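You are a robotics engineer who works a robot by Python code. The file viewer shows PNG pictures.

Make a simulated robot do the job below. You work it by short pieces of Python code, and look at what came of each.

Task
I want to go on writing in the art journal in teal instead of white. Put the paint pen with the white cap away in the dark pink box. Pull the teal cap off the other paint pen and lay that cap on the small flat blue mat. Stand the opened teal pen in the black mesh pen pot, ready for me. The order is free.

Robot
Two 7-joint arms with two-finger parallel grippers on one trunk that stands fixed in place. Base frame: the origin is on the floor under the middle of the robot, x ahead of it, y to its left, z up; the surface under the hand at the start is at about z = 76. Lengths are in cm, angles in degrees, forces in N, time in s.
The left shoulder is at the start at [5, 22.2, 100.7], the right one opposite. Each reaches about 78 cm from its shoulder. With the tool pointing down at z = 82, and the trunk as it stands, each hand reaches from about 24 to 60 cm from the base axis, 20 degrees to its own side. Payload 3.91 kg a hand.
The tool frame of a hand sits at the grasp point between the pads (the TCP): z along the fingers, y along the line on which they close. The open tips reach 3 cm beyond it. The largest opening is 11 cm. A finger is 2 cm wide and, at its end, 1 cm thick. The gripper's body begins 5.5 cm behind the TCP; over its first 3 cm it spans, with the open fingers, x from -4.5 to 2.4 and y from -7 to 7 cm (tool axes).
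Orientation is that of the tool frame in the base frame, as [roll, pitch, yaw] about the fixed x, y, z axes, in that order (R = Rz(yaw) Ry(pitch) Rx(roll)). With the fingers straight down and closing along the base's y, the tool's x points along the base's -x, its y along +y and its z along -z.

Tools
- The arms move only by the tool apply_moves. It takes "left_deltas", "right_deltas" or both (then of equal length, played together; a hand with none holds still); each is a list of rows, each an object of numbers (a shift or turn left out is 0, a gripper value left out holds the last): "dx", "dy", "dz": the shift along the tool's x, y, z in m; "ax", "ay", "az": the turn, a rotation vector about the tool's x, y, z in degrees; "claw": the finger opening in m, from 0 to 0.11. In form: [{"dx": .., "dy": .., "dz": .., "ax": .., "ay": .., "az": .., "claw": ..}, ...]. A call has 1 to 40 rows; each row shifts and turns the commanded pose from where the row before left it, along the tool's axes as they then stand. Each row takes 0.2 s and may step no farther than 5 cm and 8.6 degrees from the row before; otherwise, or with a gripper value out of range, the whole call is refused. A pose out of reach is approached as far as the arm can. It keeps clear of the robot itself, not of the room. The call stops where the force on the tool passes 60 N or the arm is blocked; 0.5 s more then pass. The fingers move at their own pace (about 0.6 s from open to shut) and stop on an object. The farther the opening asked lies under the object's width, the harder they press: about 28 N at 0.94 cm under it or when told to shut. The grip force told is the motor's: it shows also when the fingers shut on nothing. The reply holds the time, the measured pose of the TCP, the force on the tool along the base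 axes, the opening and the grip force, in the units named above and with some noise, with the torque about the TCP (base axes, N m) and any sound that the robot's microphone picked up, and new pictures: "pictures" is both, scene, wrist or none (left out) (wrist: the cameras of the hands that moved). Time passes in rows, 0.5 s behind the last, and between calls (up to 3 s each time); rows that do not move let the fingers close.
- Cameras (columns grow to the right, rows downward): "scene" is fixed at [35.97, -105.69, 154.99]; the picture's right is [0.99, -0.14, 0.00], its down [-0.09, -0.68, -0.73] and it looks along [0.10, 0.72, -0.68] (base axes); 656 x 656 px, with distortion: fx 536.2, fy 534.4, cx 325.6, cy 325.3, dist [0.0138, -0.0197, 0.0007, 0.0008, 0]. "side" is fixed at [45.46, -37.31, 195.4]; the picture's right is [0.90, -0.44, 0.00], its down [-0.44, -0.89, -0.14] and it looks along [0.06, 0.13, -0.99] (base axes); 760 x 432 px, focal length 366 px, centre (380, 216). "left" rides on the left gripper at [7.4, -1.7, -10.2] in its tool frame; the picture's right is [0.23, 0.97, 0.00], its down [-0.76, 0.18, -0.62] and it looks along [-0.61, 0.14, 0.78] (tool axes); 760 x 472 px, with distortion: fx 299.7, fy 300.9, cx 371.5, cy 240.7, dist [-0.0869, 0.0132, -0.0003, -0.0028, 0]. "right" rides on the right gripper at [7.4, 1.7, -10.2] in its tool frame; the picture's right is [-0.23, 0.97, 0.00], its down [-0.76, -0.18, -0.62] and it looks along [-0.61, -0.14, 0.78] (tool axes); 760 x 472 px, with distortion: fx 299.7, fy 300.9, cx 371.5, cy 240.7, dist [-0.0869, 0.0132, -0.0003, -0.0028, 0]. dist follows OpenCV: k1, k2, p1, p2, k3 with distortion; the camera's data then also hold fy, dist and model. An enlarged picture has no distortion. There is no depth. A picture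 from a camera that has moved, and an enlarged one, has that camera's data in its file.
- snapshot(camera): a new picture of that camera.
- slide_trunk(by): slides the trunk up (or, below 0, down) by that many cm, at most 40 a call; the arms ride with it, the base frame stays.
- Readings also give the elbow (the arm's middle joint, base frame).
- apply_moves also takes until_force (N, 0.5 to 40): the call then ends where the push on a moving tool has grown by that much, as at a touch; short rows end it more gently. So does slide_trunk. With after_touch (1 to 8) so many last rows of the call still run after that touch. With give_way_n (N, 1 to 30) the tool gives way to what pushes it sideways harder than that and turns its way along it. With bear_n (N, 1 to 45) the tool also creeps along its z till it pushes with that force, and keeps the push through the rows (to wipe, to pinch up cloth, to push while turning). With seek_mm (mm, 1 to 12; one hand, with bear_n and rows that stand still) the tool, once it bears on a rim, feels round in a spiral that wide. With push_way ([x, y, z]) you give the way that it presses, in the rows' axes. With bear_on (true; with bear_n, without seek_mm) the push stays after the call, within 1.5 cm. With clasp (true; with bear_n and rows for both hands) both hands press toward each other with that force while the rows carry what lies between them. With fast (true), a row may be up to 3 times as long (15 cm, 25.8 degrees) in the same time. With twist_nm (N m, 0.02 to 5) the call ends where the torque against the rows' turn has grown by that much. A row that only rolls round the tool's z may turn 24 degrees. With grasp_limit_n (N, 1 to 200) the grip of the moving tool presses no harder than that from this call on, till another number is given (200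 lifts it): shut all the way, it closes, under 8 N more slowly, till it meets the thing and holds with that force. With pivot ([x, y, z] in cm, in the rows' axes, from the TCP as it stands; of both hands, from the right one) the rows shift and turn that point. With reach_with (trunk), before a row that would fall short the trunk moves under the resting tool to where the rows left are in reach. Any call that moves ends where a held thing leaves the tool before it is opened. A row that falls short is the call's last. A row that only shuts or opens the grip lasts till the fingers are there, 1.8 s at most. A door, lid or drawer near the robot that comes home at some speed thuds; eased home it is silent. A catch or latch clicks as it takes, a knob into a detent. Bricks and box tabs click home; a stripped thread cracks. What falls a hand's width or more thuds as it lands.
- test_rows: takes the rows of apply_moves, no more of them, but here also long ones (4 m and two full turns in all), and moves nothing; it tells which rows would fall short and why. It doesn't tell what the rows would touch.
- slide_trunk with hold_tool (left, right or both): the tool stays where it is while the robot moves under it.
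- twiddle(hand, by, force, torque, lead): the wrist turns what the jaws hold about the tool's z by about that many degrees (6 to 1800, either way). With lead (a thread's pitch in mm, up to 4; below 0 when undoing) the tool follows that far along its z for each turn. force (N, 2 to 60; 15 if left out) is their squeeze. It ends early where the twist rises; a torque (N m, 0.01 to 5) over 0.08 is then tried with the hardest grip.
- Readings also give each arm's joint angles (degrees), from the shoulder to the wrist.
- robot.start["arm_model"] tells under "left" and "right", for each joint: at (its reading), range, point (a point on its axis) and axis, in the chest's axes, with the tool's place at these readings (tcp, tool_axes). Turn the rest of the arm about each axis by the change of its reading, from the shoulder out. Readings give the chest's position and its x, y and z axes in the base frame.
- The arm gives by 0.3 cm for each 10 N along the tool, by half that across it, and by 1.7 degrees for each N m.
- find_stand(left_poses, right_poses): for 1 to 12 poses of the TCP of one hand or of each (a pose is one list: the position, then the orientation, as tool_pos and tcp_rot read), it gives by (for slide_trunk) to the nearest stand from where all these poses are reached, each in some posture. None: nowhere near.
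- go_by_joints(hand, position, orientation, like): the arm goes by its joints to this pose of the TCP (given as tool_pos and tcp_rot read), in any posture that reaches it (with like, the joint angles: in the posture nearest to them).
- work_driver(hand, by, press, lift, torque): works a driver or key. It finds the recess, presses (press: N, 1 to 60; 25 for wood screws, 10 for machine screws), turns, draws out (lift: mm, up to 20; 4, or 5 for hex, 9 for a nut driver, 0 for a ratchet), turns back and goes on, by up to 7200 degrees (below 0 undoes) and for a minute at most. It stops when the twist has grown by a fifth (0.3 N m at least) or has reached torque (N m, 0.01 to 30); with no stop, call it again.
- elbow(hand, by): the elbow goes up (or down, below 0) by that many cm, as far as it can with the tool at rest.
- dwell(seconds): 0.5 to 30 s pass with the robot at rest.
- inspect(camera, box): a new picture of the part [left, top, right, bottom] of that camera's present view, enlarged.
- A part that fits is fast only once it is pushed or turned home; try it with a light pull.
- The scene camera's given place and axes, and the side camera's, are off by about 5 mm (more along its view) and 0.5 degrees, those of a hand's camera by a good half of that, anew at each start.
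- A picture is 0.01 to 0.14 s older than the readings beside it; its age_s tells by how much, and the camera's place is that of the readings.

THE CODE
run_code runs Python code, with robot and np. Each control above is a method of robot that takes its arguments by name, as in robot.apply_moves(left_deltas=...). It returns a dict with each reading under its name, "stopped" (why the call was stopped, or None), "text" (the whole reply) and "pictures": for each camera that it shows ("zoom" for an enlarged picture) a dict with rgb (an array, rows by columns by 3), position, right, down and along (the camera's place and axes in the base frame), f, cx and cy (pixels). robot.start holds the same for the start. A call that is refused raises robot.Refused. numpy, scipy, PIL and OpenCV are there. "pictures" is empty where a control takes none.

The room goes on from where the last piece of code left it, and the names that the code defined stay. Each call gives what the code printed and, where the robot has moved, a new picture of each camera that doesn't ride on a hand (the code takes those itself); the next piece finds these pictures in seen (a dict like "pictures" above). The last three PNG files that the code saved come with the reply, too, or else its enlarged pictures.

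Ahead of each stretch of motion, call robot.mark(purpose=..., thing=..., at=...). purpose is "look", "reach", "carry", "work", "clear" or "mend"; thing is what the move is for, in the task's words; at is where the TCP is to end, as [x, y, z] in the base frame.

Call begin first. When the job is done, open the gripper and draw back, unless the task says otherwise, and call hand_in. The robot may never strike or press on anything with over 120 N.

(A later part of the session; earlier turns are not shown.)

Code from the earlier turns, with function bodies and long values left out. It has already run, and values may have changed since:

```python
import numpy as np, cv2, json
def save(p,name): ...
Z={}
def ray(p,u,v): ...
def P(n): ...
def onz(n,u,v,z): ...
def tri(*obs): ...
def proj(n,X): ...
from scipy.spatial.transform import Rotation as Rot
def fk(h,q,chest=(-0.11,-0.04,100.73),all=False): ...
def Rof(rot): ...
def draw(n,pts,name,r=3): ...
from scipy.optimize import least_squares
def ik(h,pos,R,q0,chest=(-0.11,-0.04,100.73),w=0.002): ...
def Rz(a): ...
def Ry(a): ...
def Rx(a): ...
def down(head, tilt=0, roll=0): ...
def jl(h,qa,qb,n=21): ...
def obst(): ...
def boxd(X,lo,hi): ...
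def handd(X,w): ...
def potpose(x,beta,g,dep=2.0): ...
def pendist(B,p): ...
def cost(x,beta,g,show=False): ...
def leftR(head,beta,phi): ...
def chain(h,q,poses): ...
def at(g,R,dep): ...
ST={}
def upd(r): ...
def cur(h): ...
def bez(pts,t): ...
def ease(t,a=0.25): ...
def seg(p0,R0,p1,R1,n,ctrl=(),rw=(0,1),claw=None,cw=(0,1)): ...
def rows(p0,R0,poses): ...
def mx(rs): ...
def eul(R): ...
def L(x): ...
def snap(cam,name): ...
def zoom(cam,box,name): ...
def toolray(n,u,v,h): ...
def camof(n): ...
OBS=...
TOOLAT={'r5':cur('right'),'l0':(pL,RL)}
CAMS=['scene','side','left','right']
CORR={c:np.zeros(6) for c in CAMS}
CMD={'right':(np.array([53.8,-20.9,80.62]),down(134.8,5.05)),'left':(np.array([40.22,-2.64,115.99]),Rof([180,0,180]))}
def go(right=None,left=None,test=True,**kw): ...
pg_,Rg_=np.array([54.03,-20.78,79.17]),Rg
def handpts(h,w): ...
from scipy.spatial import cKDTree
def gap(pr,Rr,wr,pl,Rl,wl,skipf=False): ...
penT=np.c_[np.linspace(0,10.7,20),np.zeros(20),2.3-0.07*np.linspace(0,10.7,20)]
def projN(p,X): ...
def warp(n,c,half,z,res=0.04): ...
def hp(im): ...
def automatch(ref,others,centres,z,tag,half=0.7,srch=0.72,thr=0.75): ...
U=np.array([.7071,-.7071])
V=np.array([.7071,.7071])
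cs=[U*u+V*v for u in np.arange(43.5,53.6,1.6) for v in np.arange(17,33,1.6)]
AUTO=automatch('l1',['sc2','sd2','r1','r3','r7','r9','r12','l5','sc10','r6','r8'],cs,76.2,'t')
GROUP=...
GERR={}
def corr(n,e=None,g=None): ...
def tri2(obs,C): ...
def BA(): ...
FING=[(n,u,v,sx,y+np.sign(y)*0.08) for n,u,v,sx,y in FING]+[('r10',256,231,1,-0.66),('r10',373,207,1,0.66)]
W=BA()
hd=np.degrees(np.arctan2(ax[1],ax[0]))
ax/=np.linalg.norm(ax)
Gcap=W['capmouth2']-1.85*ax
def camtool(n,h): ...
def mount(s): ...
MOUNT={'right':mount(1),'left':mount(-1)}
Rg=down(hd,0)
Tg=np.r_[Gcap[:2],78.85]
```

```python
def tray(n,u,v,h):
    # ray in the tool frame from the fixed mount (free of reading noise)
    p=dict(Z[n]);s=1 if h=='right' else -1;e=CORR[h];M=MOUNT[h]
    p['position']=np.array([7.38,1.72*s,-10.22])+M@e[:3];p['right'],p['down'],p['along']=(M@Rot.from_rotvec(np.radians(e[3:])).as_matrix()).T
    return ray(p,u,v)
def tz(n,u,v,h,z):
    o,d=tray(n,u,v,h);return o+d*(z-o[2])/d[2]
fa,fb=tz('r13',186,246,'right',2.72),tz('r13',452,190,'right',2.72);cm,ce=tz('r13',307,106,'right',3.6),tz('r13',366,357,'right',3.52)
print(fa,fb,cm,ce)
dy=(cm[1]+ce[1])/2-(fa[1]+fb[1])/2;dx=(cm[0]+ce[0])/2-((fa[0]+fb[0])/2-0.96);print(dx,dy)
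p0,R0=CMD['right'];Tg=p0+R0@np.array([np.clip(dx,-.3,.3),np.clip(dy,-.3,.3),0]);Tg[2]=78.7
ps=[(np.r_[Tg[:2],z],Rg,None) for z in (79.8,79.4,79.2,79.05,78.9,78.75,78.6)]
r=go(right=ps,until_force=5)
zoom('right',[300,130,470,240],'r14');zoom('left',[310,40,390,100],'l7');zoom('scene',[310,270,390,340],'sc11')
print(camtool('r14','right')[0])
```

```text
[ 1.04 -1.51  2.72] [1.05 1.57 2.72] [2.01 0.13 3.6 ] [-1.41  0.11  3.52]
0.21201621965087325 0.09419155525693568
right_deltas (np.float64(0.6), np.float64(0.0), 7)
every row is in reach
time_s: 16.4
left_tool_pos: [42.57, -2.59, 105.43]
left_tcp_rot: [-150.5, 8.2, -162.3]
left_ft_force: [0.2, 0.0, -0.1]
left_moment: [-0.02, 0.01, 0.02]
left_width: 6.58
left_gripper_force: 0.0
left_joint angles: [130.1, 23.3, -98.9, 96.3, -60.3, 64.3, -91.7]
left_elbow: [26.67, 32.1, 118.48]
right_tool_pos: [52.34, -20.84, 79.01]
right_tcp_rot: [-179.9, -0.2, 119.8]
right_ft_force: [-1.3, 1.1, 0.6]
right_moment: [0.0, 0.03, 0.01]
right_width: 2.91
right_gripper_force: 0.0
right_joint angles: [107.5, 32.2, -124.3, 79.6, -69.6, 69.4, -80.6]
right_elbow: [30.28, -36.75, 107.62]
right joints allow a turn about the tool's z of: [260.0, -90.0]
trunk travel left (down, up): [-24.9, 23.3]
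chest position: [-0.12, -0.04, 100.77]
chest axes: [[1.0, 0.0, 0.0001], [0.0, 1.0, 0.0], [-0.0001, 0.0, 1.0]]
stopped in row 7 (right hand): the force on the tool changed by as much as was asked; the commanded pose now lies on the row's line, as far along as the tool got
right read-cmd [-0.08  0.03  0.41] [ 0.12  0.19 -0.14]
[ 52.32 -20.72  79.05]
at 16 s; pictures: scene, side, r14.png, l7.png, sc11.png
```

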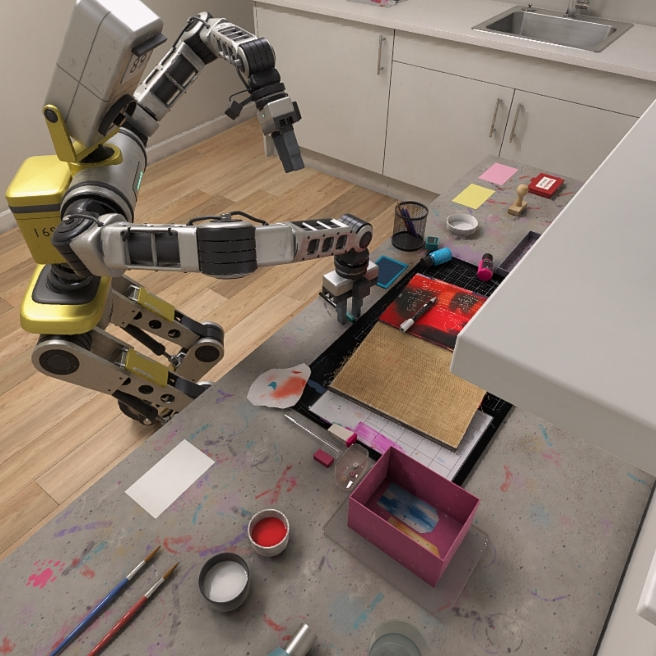

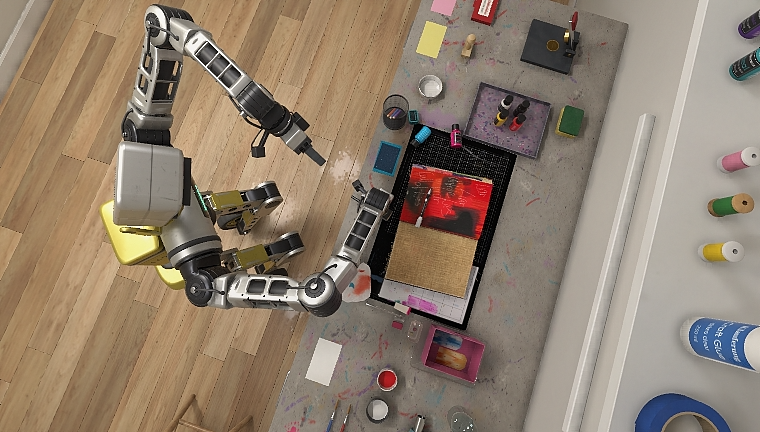

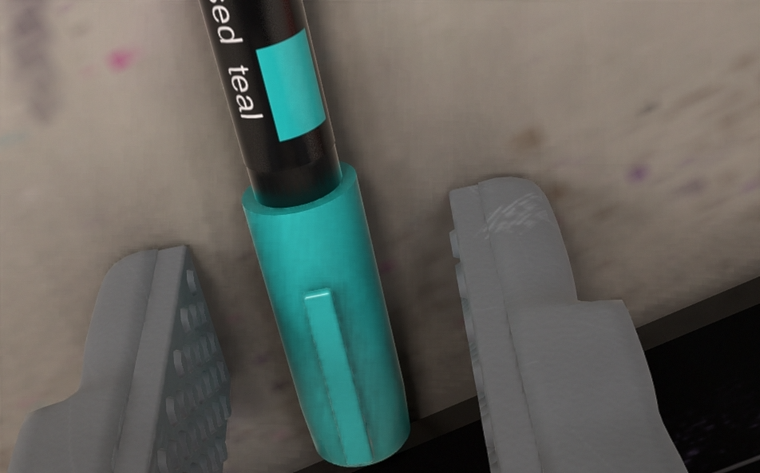

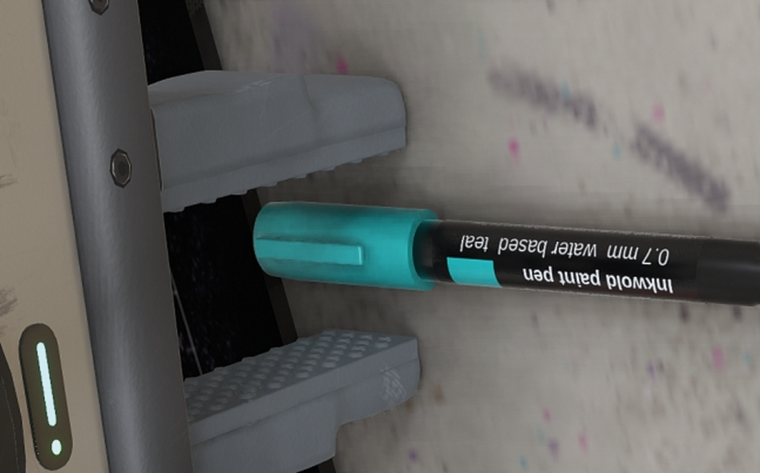

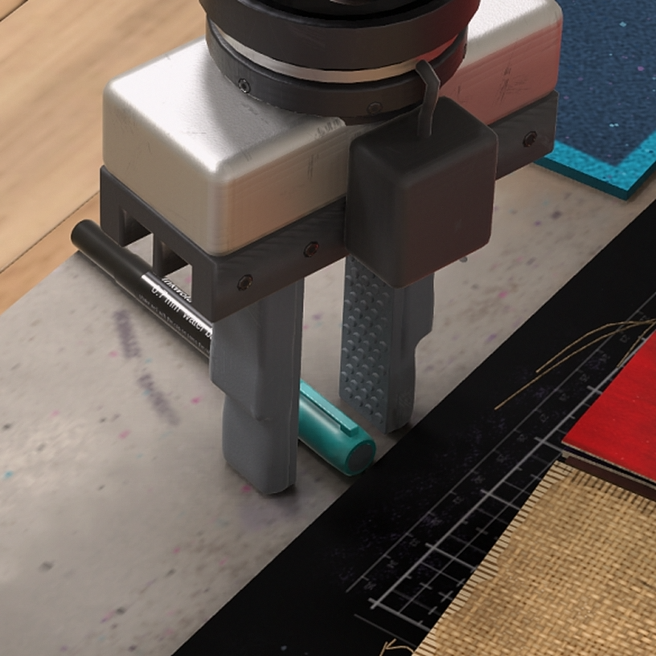

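```python
CMD['right']=(np.array([52.35,-20.8,79.02]),Rg)
p0,R0=CMD['right']
r=go(right=[(p0-[0,0,0.05],Rg,None),(p0-[0,0,0.05],Rg,0.0)],test=False,grasp_limit_n=8)
zoom('right',[300,130,470,250],'r15')
if 1.0<ST['right_width']<1.45:
    r=go(right=seg(*CMD['right'],p0+[0,0,1.3],Rg,4),test=False)
    zoom('right',[300,130,470,250],'r16');zoom('left',[290,20,450,130],'l8')
```

```text
right_deltas (np.float64(0.05), np.float64(0.0), 2)
time_s: 18.1
left_tool_pos: [42.56, -2.59, 105.45]
left_tcp_rot: [-150.5, 8.2, -162.3]
left_ft_force: [0.5, 0.7, -0.7]
left_moment: [-0.04, 0.02, -0.03]
left_width: 6.58
left_gripper_force: 0.1
left_joint angles: [130.1, 23.3, -98.9, 96.3, -60.3, 64.3, -91.7]
left_elbow: [26.67, 32.1, 118.48]
right_tool_pos: [52.31, -20.84, 79.01]
right_tcp_rot: [180.0, 0.0, 119.7]
right_ft_force: [-0.8, -0.6, 3.5]
right_moment: [0.0, 0.01, -0.02]
right_width: 1.22
right_gripper_force: 9.0
right_joint angles: [107.6, 32.2, -124.3, 79.8, -69.8, 69.3, -80.4]
right_elbow: [30.28, -36.75, 107.62]
right joints allow a turn about the tool's z of: [260.0, -90.0]
trunk travel left (down, up): [-24.9, 23.3]
chest position: [-0.13, -0.03, 100.78]
chest axes: [[1.0, 0.0, 0.0003], [0.0, 1.0, -0.0001], [-0.0003, 0.0001, 1.0]]
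right read-cmd [-0.04 -0.04  0.04] [-0.    0.   -0.24]
right_deltas (np.float64(0.45), np.float64(0.0), 4)
time_s: 19.4
left_tool_pos: [42.58, -2.59, 105.44]
left_tcp_rot: [-150.6, 8.3, -162.4]
left_ft_force: [0.5, 0.0, 0.1]
left_moment: [0.03, -0.01, -0.01]
left_width: 6.58
left_gripper_force: 0.1
left_joint angles: [130.2, 23.3, -98.9, 96.3, -60.3, 64.3, -91.7]
left_elbow: [26.67, 32.1, 118.48]
right_tool_pos: [52.3, -20.96, 80.17]
right_tcp_rot: [180.0, 0.0, 119.7]
right_ft_force: [0.5, 0.5, 0.3]
right_moment: [0.0, -0.03, -0.01]
right_width: 1.21
right_gripper_force: 9.4
right_joint angles: [108.8, 32.6, -123.8, 80.2, -69.3, 70.7, -80.4]
right_elbow: [30.01, -37.05, 107.72]
right joints allow a turn about the tool's z of: [260.0, -90.0]
trunk travel left (down, up): [-24.9, 23.3]
chest position: [-0.11, -0.04, 100.78]
chest axes: [[1.0, 0.0, 0.0], [0.0, 1.0, 0.0], [0.0, 0.0, 1.0]]
right read-cmd [-0.05 -0.16 -0.15] [-0.    0.   -0.24]
at 19 s; pictures: scene, side, r15.png, r16.png, l8.png
```

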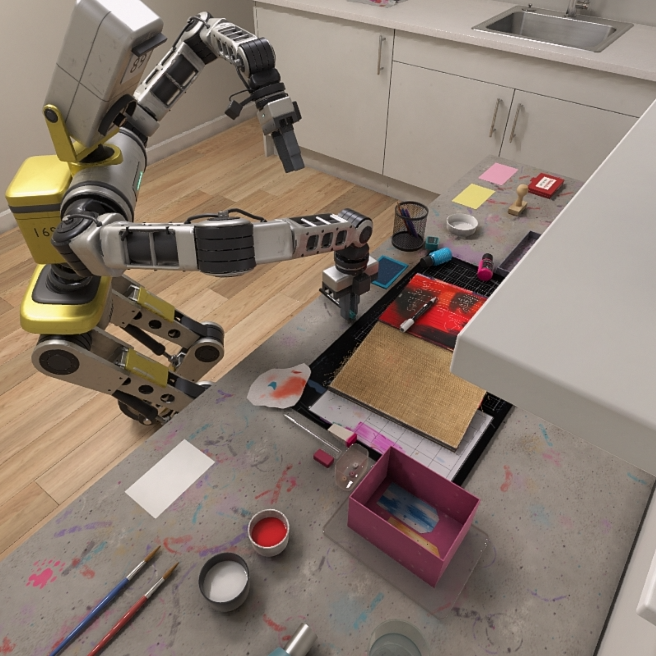

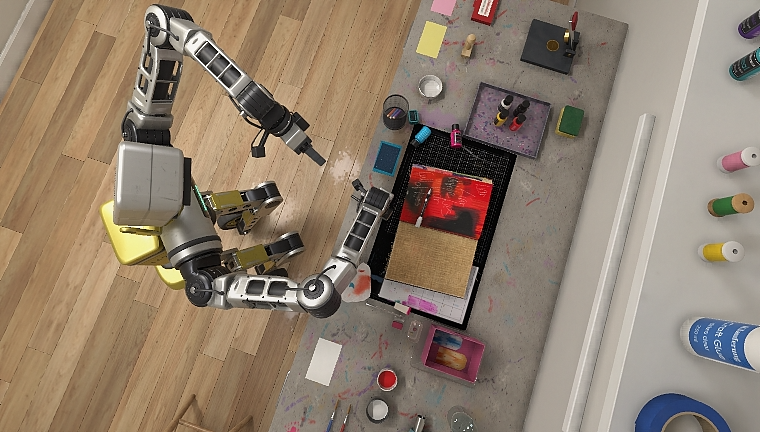

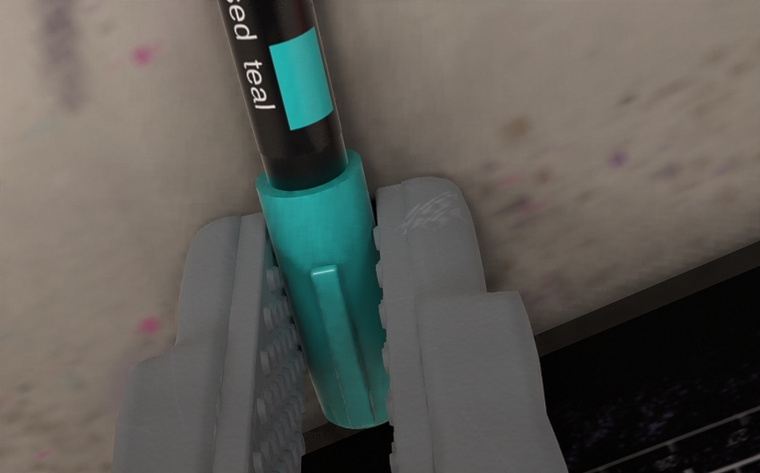

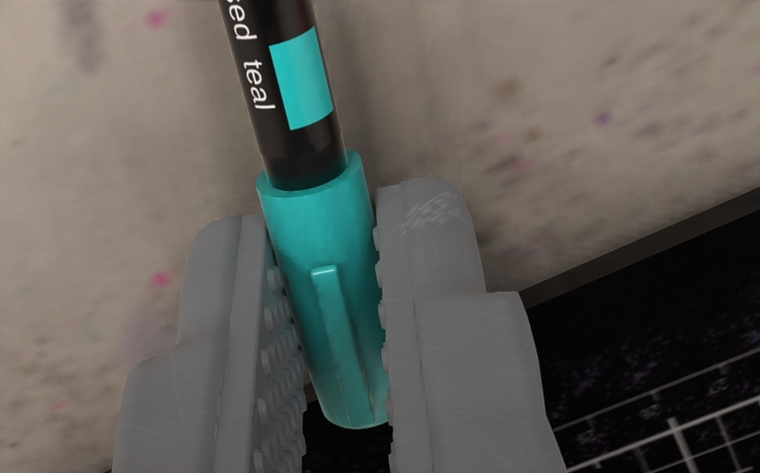

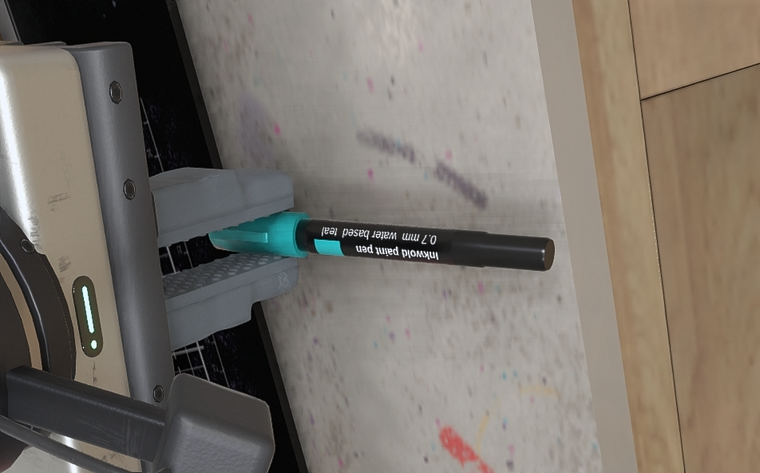

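```python
print(tz('r16',308,172,'right',2.22),tz('r16',268,2,'right',2.28))
HEAD=40;CAP=np.array([53.7,-17.3,84.8])
PEN_T=Ry(-1.7)   # pen axis in the right tool: butt end a little toward the tips
print(PEN_T[:,0])
R2=Rz(HEAD)@Ry(-6)@Rx(27)@Rx(180);T2=at(CAP,R2,2.2)
def leftFrom(b,phi,beta):
    b=b/np.linalg.norm(b);s=np.cross(b,[0,0,1]);s/=np.linalg.norm(s);up=np.cross(s,b)
    n=s*np.cos(np.radians(phi))-up*np.sin(np.radians(phi));be=np.radians(beta)
    z=b*np.cos(be)+n*np.sin(be);x=-b*np.sin(be)+n*np.cos(be);return np.c_[x,np.cross(z,x),z]
b=R2@PEN_T[:,0];L1=leftFrom(b,14,86);G=CAP+2.9*b;TL=at(G,L1,6.0)
pr=seg(*CMD['right'],T2,R2,17,ctrl=[CMD['right'][0]+[0,0,4]],rw=(0.03,1));pr=pr+[pr[-1]]*3
pl=seg(*CMD['left'],TL,L1,20,ctrl=[at(G,L1,14)+[0,0,2]],claw=(6.5,3.2),cw=(0.0,0.5))
cl=[round(float(cKDTree(np.vstack(handpts('left',c[2]))@c[1].T+c[0]).query(penT@a[1].T+a[0])[0].min()),1) for a,c in zip(pr,pl)];print(cl)
print([gap(a[0],a[1],1.2,c[0],c[1],c[2]) for a,c in zip(pr,pl)],gap(T2,R2,1.2,at(G,L1,1.5),L1,1,True))
print('lowest left',(np.vstack(handpts('left',3.2))@L1.T+at(G,L1,1.5))[:,2].min())
go(right=pr+[pr[-1]]*2,left=pl+[(at(G,L1,4),L1,None),(at(G,L1,1.5),L1,None)],test='only')
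if min(cl)>3:
    robot.mark(purpose='carry',thing='teal paint pen, to the other hand',at=L(T2))
    r=go(right=pr,left=pl)
    snap('left','l9');zoom('right',[300,130,470,250],'r17');zoom('scene',[290,200,420,330],'sc12')
```

```text
[1.68 0.01 2.22] [3.65 0.03 2.28]
[1.   0.   0.03]
[25.0, 24.2, 22.9, 21.1, 19.0, 16.9, 15.0, 13.4, 12.1, 11.1, 10.6, 10.1, 9.3, 8.3, 7.0, 5.8, 4.8, 4.1, 3.6, 3.5]
[np.float64(11.1), np.float64(11.1), np.float64(10.2), np.float64(9.0), np.float64(7.9), np.float64(7.5), np.float64(7.9), np.float64(8.5), np.float64(9.0), np.float64(8.7), np.float64(7.4), np.float64(6.3), np.float64(5.7), np.float64(5.4), np.float64(5.0), np.float64(3.7), np.float64(2.7), np.float64(2.0), np.float64(1.6), np.float64(1.5)] 4.8
lowest left 81.31832904636295
right_deltas (np.float64(0.58), np.float64(6.67), 22)
left_deltas (np.float64(2.5), np.float64(3.39), 22)
left hand would fall short: row 19 (row 19: joint 5 at its end (1 is at the shoulder); short by 0.3 cm and 1.0 degrees; another posture of the arm reaches the last pose; with reach_with the robot looks for a place from which the rows are in reach)
right_deltas (np.float64(0.58), np.float64(6.67), 20)
left_deltas (np.float64(1.56), np.float64(3.39), 20)
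left hand would fall short: row 19 (row 19: joint 5 at its end (1 is at the shoulder); short by 0.3 cm and 1.0 degrees; another posture of the arm reaches the last pose; with reach_with the robot looks for a place from which the rows are in reach)
at 19 s; pictures: scene, side, l9.png, r17.png, sc12.png
```

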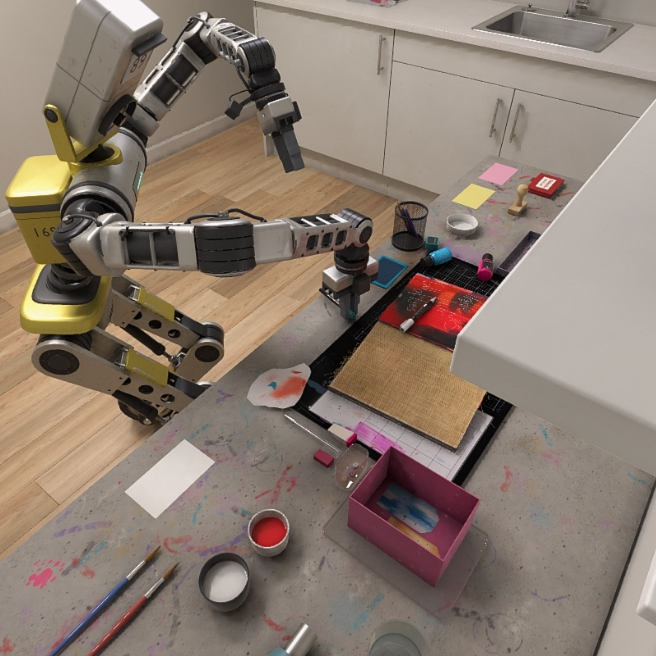

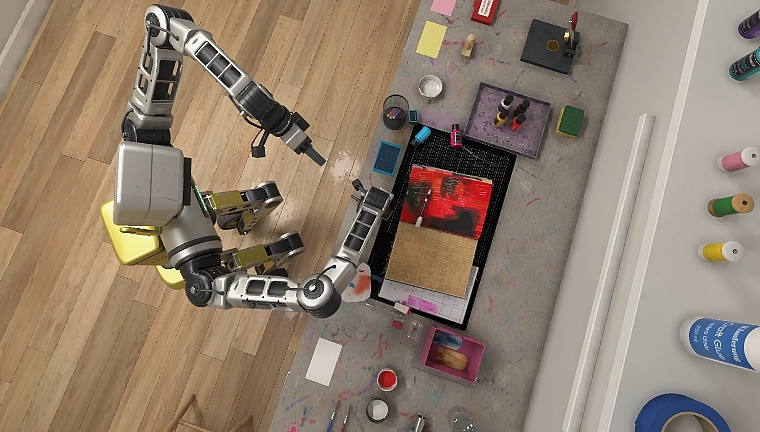

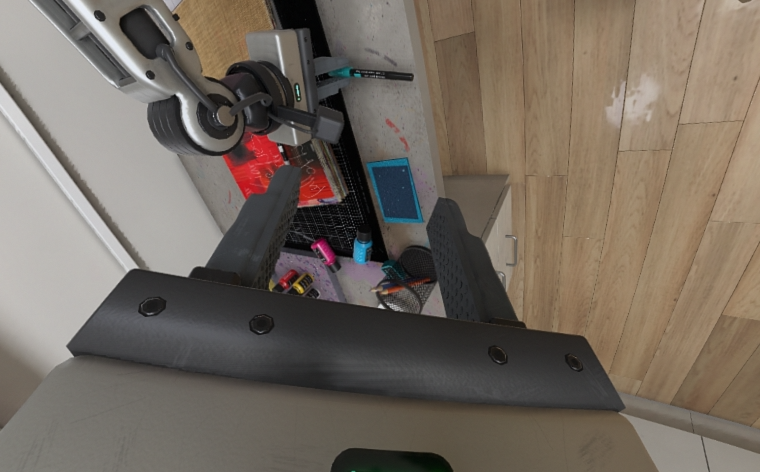

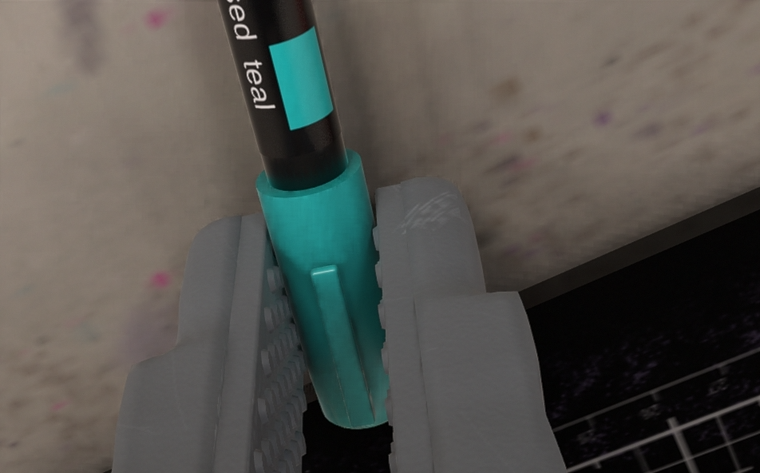

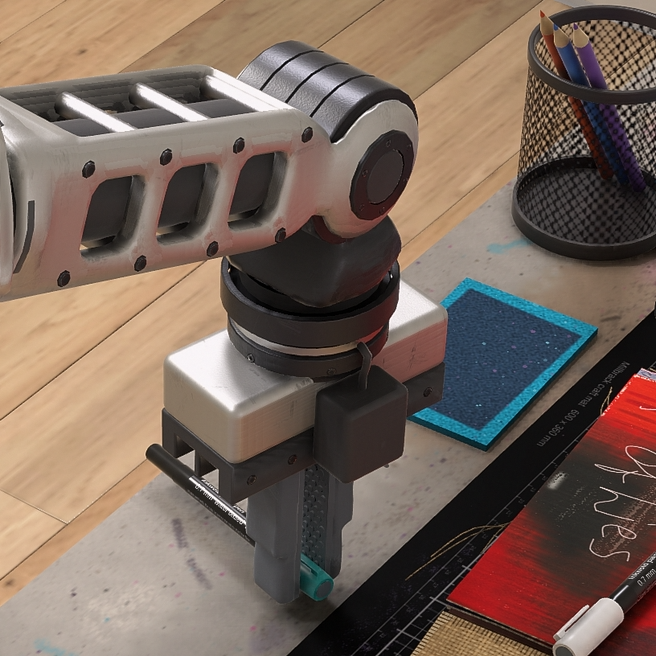

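```python
def plan(HEAD,pitch,roll,phi,CAP):
    CAP=np.array(CAP,float)
    R2=Rz(HEAD)@Ry(-pitch)@Rx(roll)@Rx(180);T2=at(CAP,R2,2.2)
    b=R2@PEN_T[:,0];L1=leftFrom(b,phi,86);G=CAP+2.9*b;TL=at(G,L1,6.0)
    pr=seg(*CMD['right'],T2,R2,16,ctrl=[CMD['right'][0]+[0,0,4]],rw=(0.03,1));pr=pr+[pr[-1]]*3
    pl=seg(*CMD['left'],TL,L1,19,ctrl=[at(G,L1,14)+[0,0,2]],claw=(6.5,3.2),cw=(0.0,0.5))
    return R2,T2,b,L1,G,pr,pl
L2=down(-40,80);R3=down(35,10)
for a in [(40,6,27,20),(40,6,30,25),(45,6,30,22),(45,6,32,28),(50,6,30,25),(45,2,30,22),(40,2,30,22)]:
    R2,T2,b,L1,G,pr,pl=plan(*a,(53.7,-17.3,84.5))
    l=[pl[6],pl[12],pl[-1],(at(G,L1,1.5),L1,None),(at(G+3*b,L1,1.5),L1,None),(at((71,7.5,96),L2,1.5),L2,None),(at((71,7.5,87.2),L2,1.5),L2,None)]
    rr=[pr[6],pr[12],pr[-1],pr[-1],(T2-2*b,R2,None),(T2-2*b,R2,None),(at((63.5,-5.7,77.2),R3,2.2),R3,None)]
    print(a,gap(T2,R2,1.2,at(G,L1,1.5),L1,1,True),robot.test_rows(left_deltas=rows(*CMD['left'],l),right_deltas=rows(*CMD['right'],rr))['text'])
```

```text
(40, 6, 27, 20) 3.9 every row is in reach
(40, 6, 30, 25) 3.6 every row is in reach
(45, 6, 30, 22) 4.0 every row is in reach
(45, 6, 32, 28) 3.4 every row is in reach
(50, 6, 30, 25) 3.6 every row is in reach
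(45, 2, 30, 22) 4.0 every row is in reach
(40, 2, 30, 22) 4.0 every row is in reach
at 19 s; pictures: scene, side
```

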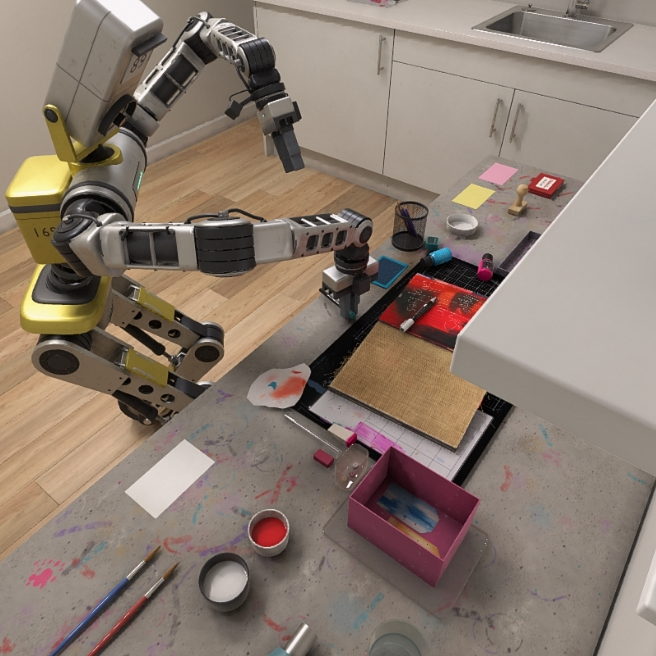

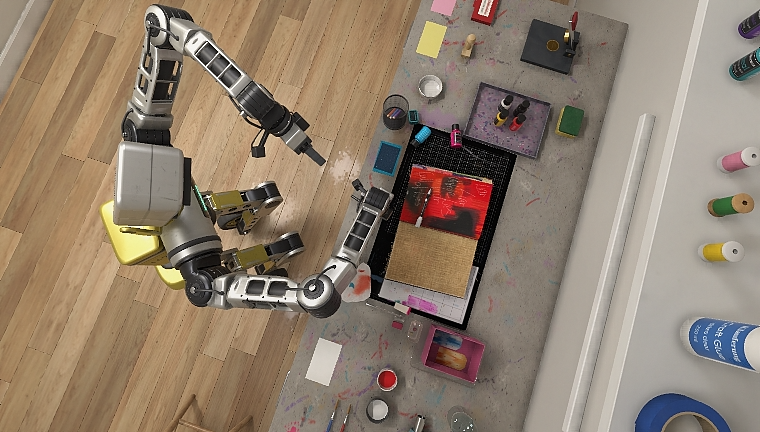

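```python
CAP=np.array([53.7,-17.3,84.5])
R2,T2,b,L1,G,pr,pl=plan(45,4,30,23,CAP)
cl=[round(float(cKDTree(np.vstack(handpts('left',c[2]))@c[1].T+c[0]).query(penT@a[1].T+a[0])[0].min()),1) for a,c in zip(pr,pl)];print(cl)
print([float(gap(a[0],a[1],1.2,c[0],c[1],c[2])) for a,c in zip(pr,pl)])
if min(cl)>3:
    robot.mark(purpose='carry',thing='teal paint pen, to the other hand',at=L(T2))
    r=go(right=pr,left=pl)
    zoom('left',[270,90,490,250],'l9');zoom('right',[300,130,470,250],'r17');zoom('scene',[290,220,420,330],'sc12')
```

```text
[25.0, 24.1, 22.7, 20.8, 18.6, 16.5, 14.6, 13.0, 11.8, 11.0, 10.5, 9.7, 8.6, 7.3, 6.0, 4.9, 4.1, 3.6, 3.5]
[11.1, 11.0, 10.0, 8.7, 7.7, 7.5, 8.0, 8.7, 8.9, 7.6, 6.3, 5.4, 4.9, 4.8, 3.8, 2.7, 2.0, 1.6, 1.4]
right_deltas (np.float64(0.61), np.float64(6.79), 19)
left_deltas (np.float64(1.6), np.float64(3.26), 19)
every row is in reach
time_s: 23.6
left_tool_pos: [51.36, -11.74, 86.84]
left_tcp_rot: [-113.1, 4.2, -130.5]
left_ft_force: [0.0, 0.3, 0.9]
left_moment: [0.0, -0.02, -0.01]
left_width: 3.35
left_gripper_force: 0.2
left_joint angles: [94.5, 12.4, -107.0, 100.6, -162.4, 46.0, -3.3]
left_elbow: [34.43, 26.73, 102.61]
right_tool_pos: [54.44, -18.37, 86.33]
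right_tcp_rot: [-150.3, -3.9, 45.2]
right_ft_force: [1.1, -0.4, 0.0]
right_moment: [0.0, 0.0, -0.01]
right_width: 1.21
right_gripper_force: 9.2
right_joint angles: [102.5, 23.8, -118.0, 46.0, -37.9, 93.2, -29.8]
right_elbow: [32.67, -32.21, 105.75]
left joints allow a turn about the tool's z of: [180.0, -220.0]
right joints allow a turn about the tool's z of: [210.0, -150.0]
trunk travel left (down, up): [-24.9, 23.3]
chest position: [-0.06, 0.04, 100.88]
chest axes: [[1.0, 0.0, -0.0001], [0.0, 1.0, 0.0], [0.0001, 0.0, 1.0]]
right read-cmd [ 0.06 -0.2  -0.07] [-0.28 -0.14  0.18]
left read-cmd [-0.04  0.02 -0.11] [ 0.29  0.16 -0.02]
at 24 s; pictures: scene, side, l9.png, r17.png, sc12.png
```

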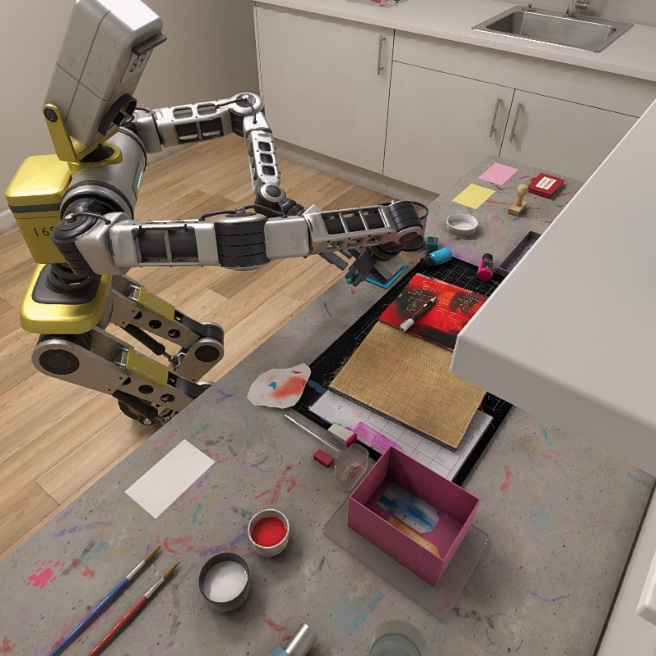

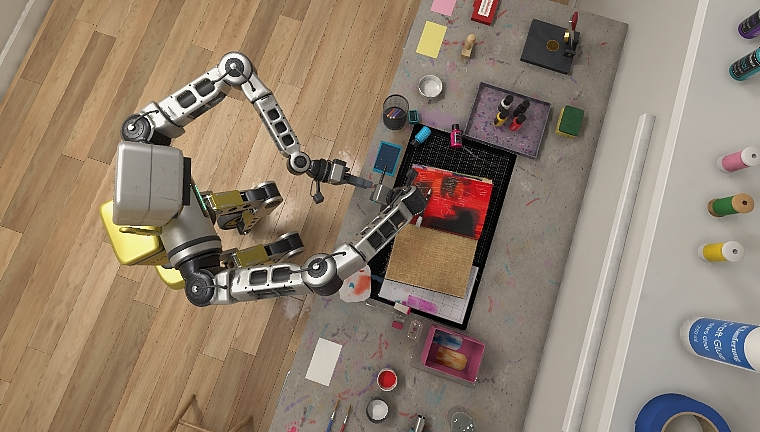

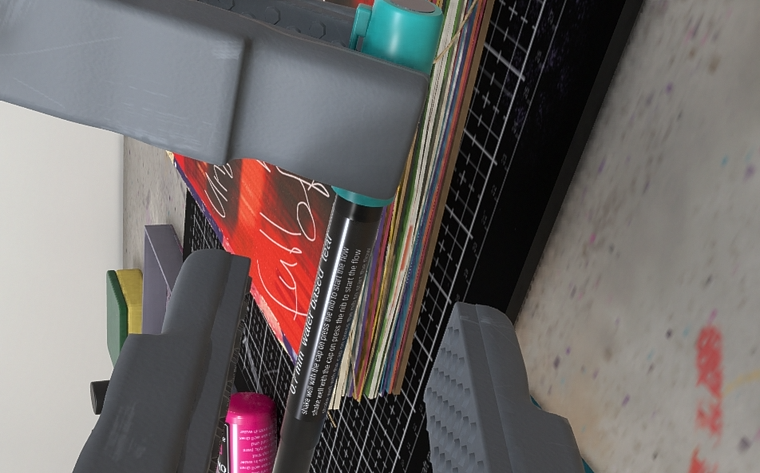

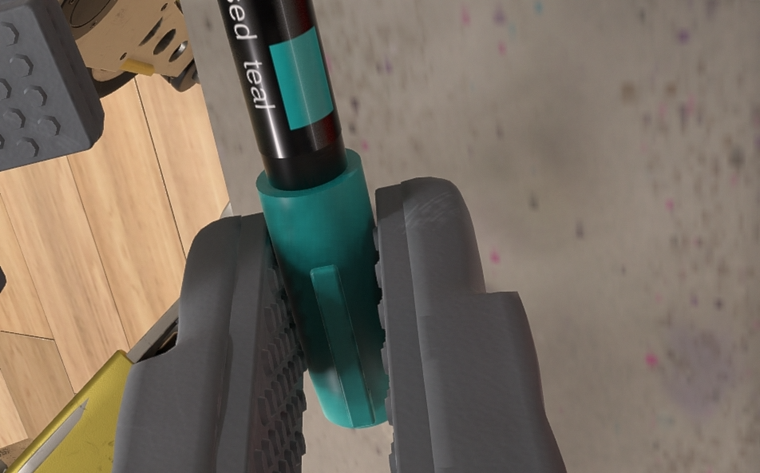

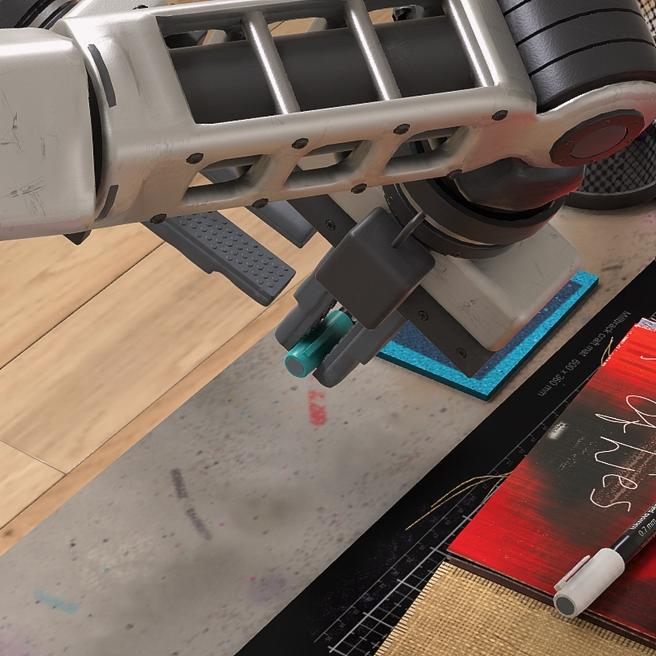

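```python
pr_,Rr_=cur('right');pl_,Rl_=cur('left')
pr2,Rr2=camtool('r17','right');pl2,Rl2=camtool('l9','left');print(pr_,pr2,pl_,pl2)
for X in ([1.62,0,2.22],[2.9,0,2.26],[5,0,2.32]):
    print('kin',Rl_.T@(pr_+Rr_@X-pl_),Rl2.T@(pr2+Rr2@X-pl2))
print('fingers',tz('l9',251,258,'left',2.72),tz('l9',456,302,'left',2.72),tz('l9',425,392,'left',2.72))
for (u,v,z) in [(361,193,6.0),(324,330,6.15),(292,470,6.35)]:
    print('cam',tz('l9',u,v,'left',z))
print('w',np.linalg.norm(tz('l9',303,325,'left',6.15)-tz('l9',346,335,'left',6.15)))
zoom('left',[320,140,410,260],'l10');zoom('right',[220,30,470,230],'r18');snap('left','l11')
```

```text
[ 54.44 -18.37  86.33] [ 54.4  -18.28  86.47] [ 51.36 -11.74  86.84] [ 51.41 -11.65  87.01]
kin [ 1.38 -0.18  6.1 ] [ 1.46 -0.15  6.05]
kin [ 0.11 -0.17  6.19] [ 0.18 -0.14  6.13]
kin [-1.99 -0.16  6.33] [-1.91 -0.13  6.28]
fingers [ 1.08 -1.86  2.72] [1.06 1.64 2.72] [-0.84  1.64  2.72]
cam [ 1.27 -0.04  6.  ]
cam [-1.99 -0.09  6.15]
cam [-6.26 -0.02  6.35]
w 0.9707670896822604
at 24 s; pictures: l10.png, r18.png, l11.png
```

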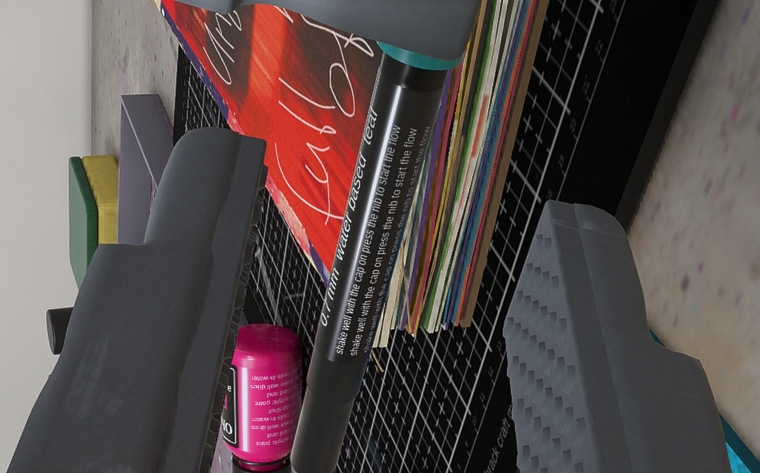

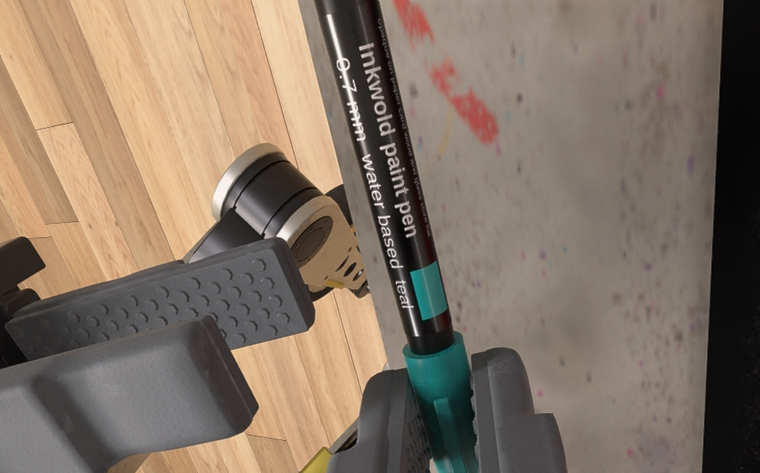

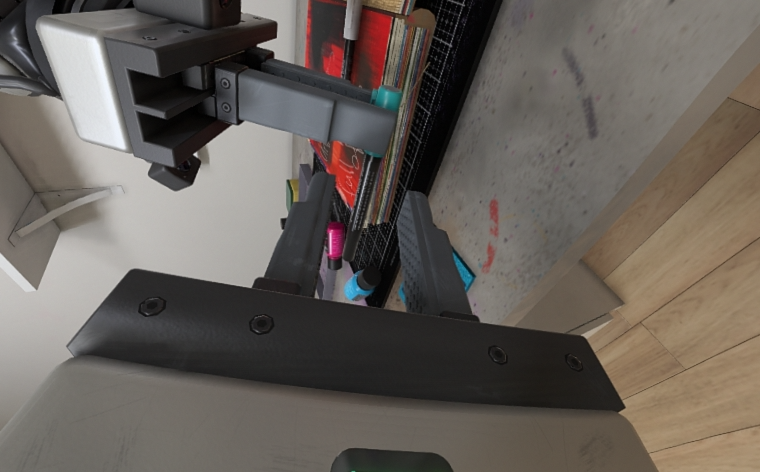

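```python
p0,R0=CMD['left'];TL2=p0+R0@np.array([0,-0.04,4.75])
robot.mark(purpose='reach',thing='barrel of the teal paint pen',at=L(TL2))
r=go(left=seg(p0,R0,TL2,R0,5,claw=(3.3,2.4),cw=(0.4,1)))
zoom('left',[300,130,470,250],'l12');zoom('right',[280,80,470,230],'r19')
pr_,Rr_=cur('right');pl_,Rl_=cur('left')
for X in ([1.62,0,2.22],[2.9,0,2.26],[5,0,2.32]): print('kin',Rl_.T@(pr_+Rr_@X-pl_))
```

```text
left_deltas (np.float64(1.27), np.float64(0.0), 5)
every row is in reach
time_s: 25.0
left_tool_pos: [54.64, -14.58, 85.11]
left_tcp_rot: [-113.2, 4.2, -130.5]
left_ft_force: [-0.7, 0.6, -0.3]
left_moment: [-0.02, 0.0, -0.01]
left_width: 2.38
left_gripper_force: 0.1
left_joint angles: [91.2, 5.7, -107.2, 87.4, -162.1, 40.2, -5.2]
left_elbow: [34.78, 23.13, 100.93]
right_tool_pos: [54.44, -18.36, 86.34]
right_tcp_rot: [-150.3, -3.9, 45.2]
right_ft_force: [-0.8, -0.1, -0.6]
right_moment: [0.03, 0.01, -0.01]
right_width: 1.21
right_gripper_force: 8.9
right_joint angles: [102.5, 23.8, -118.0, 46.0, -37.9, 93.2, -29.8]
right_elbow: [32.67, -32.21, 105.75]
left joints allow a turn about the tool's z of: [180.0, -220.0]
trunk travel left (down, up): [-24.9, 23.3]
chest position: [-0.06, 0.04, 100.88]
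chest axes: [[1.0, 0.0, -0.0001], [0.0, 1.0, 0.0], [0.0001, 0.0, 1.0]]
left read-cmd [-0.19 -0.07 -0.04] [ 0.36  0.24 -0.01]
kin [ 1.22 -0.07  1.42]
kin [-0.06 -0.06  1.51]
kin [-2.15 -0.06  1.65]
at 25 s; pictures: scene, side, l12.png, r19.png
```

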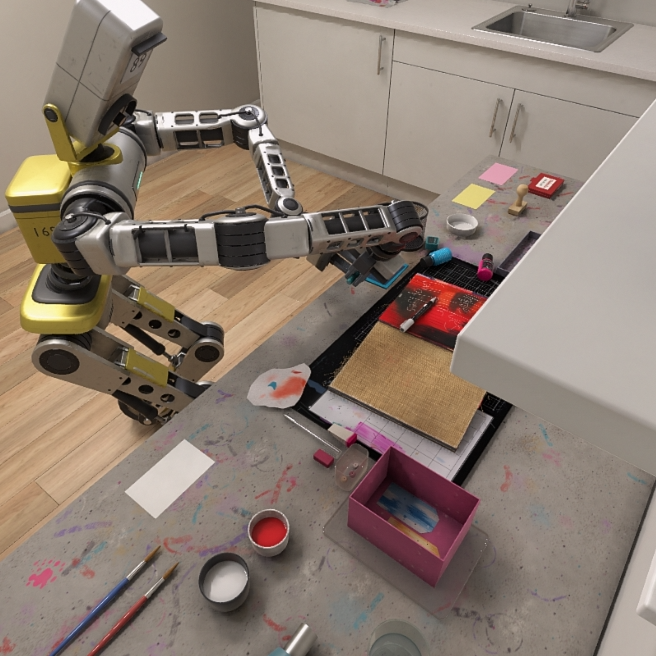

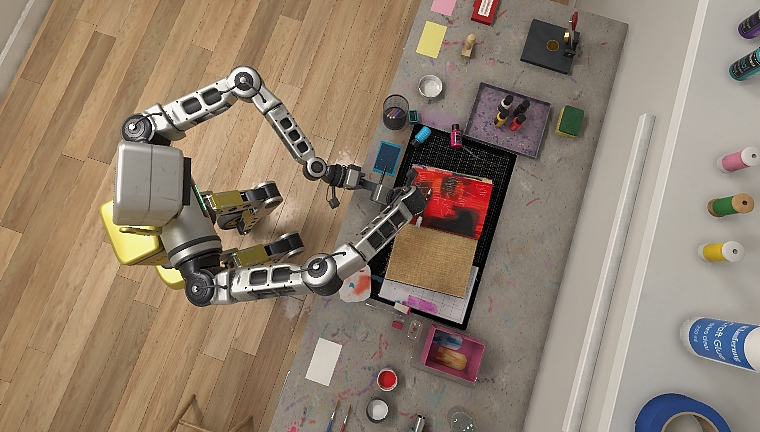

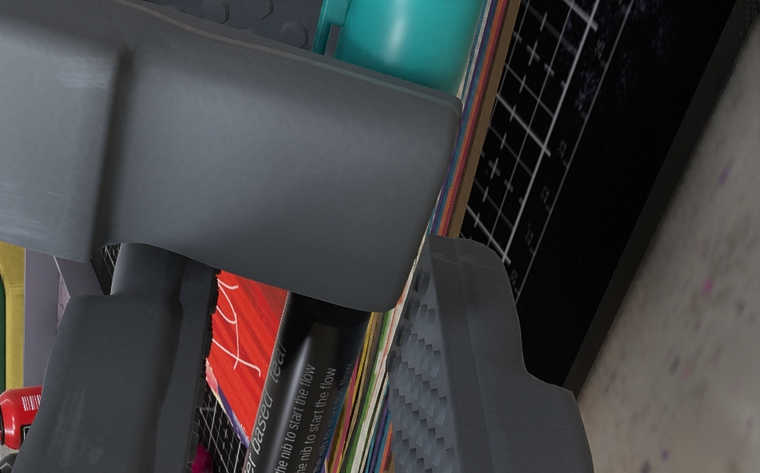

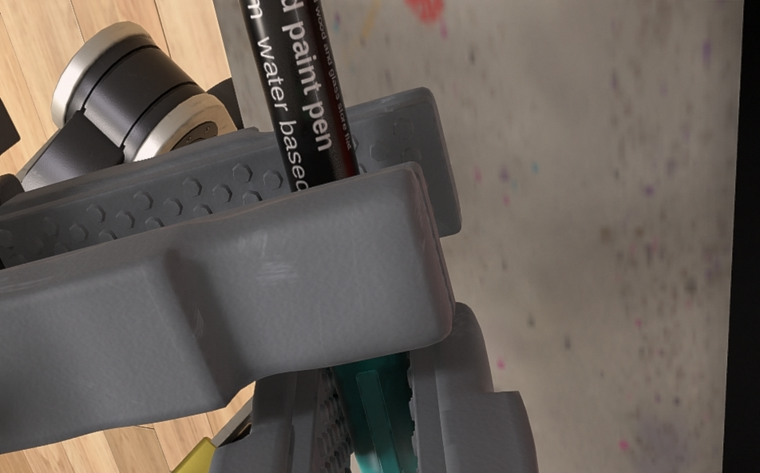

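```python
pl_,Rl_=cur('left');pr_,Rr_=cur('right')
n=Rr_.T@Rl_[:,1];c=Rr_.T@(pl_+1.25*Rl_[:,1]-pr_)
E=[]
for u,v in [(430,86),(463,232)]:
    o,d=tray('r19',u,v,'right');X=o+d*((c-o)@n)/(d@n);E.append(X);print(X)
print('barrel y',tz('l12',306,380,'left',1.5),'finger',tz('l12',431,236,'left',2.72))
clear=E[1][0]-0.1-1.68;print('clear',clear)
p0,R0=CMD['left'];sh=max(0,0.2-clear)
ps=([(p0-sh*R0[:,0],R0,None)] if sh>0.03 else [])
ps+=[((ps[-1][0] if ps else p0),R0,0.0)]
r=go(left=ps,test=False,grasp_limit_n=20)
zoom('left',[300,130,470,250],'l13');zoom('right',[280,80,470,230],'r20')
```

```text
[4.   1.64 3.43]
[1.84 1.75 3.36]
barrel y [-0.59 -0.01  1.5 ] finger [1.05 1.2  2.72]
clear 0.05697160834123349
left_deltas (np.float64(0.14), np.float64(0.0), 2)
time_s: 26.2
left_tool_pos: [54.76, -14.54, 85.17]
left_tcp_rot: [-112.8, 4.3, -130.7]
left_ft_force: [0.0, -0.7, 0.1]
left_moment: [0.08, -0.06, -0.06]
left_width: 0.84
left_gripper_force: 19.8
left_joint angles: [91.0, 6.1, -107.1, 87.5, -162.8, 39.9, -5.1]
left_elbow: [34.62, 23.26, 100.64]
right_tool_pos: [54.44, -18.34, 86.41]
right_tcp_rot: [-150.3, -3.9, 45.2]
right_ft_force: [0.7, -0.2, 1.7]
right_moment: [0.01, 0.03, 0.01]
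right_width: 1.21
right_gripper_force: 8.7
right_joint angles: [102.6, 23.8, -118.0, 45.9, -37.9, 93.4, -29.9]
right_elbow: [32.18, -32.63, 106.1]
left joints allow a turn about the tool's z of: [180.0, -220.0]
trunk travel left (down, up): [-24.9, 23.3]
chest position: [-0.06, 0.04, 100.88]
chest axes: [[1.0, 0.0, 0.0], [0.0, 1.0, 0.0], [0.0, 0.0, 1.0]]
left read-cmd [-0.16 -0.14  0.01] [ 0.17 -0.13 -0.24]
at 26 s; pictures: scene, side, l13.png, r20.png
```

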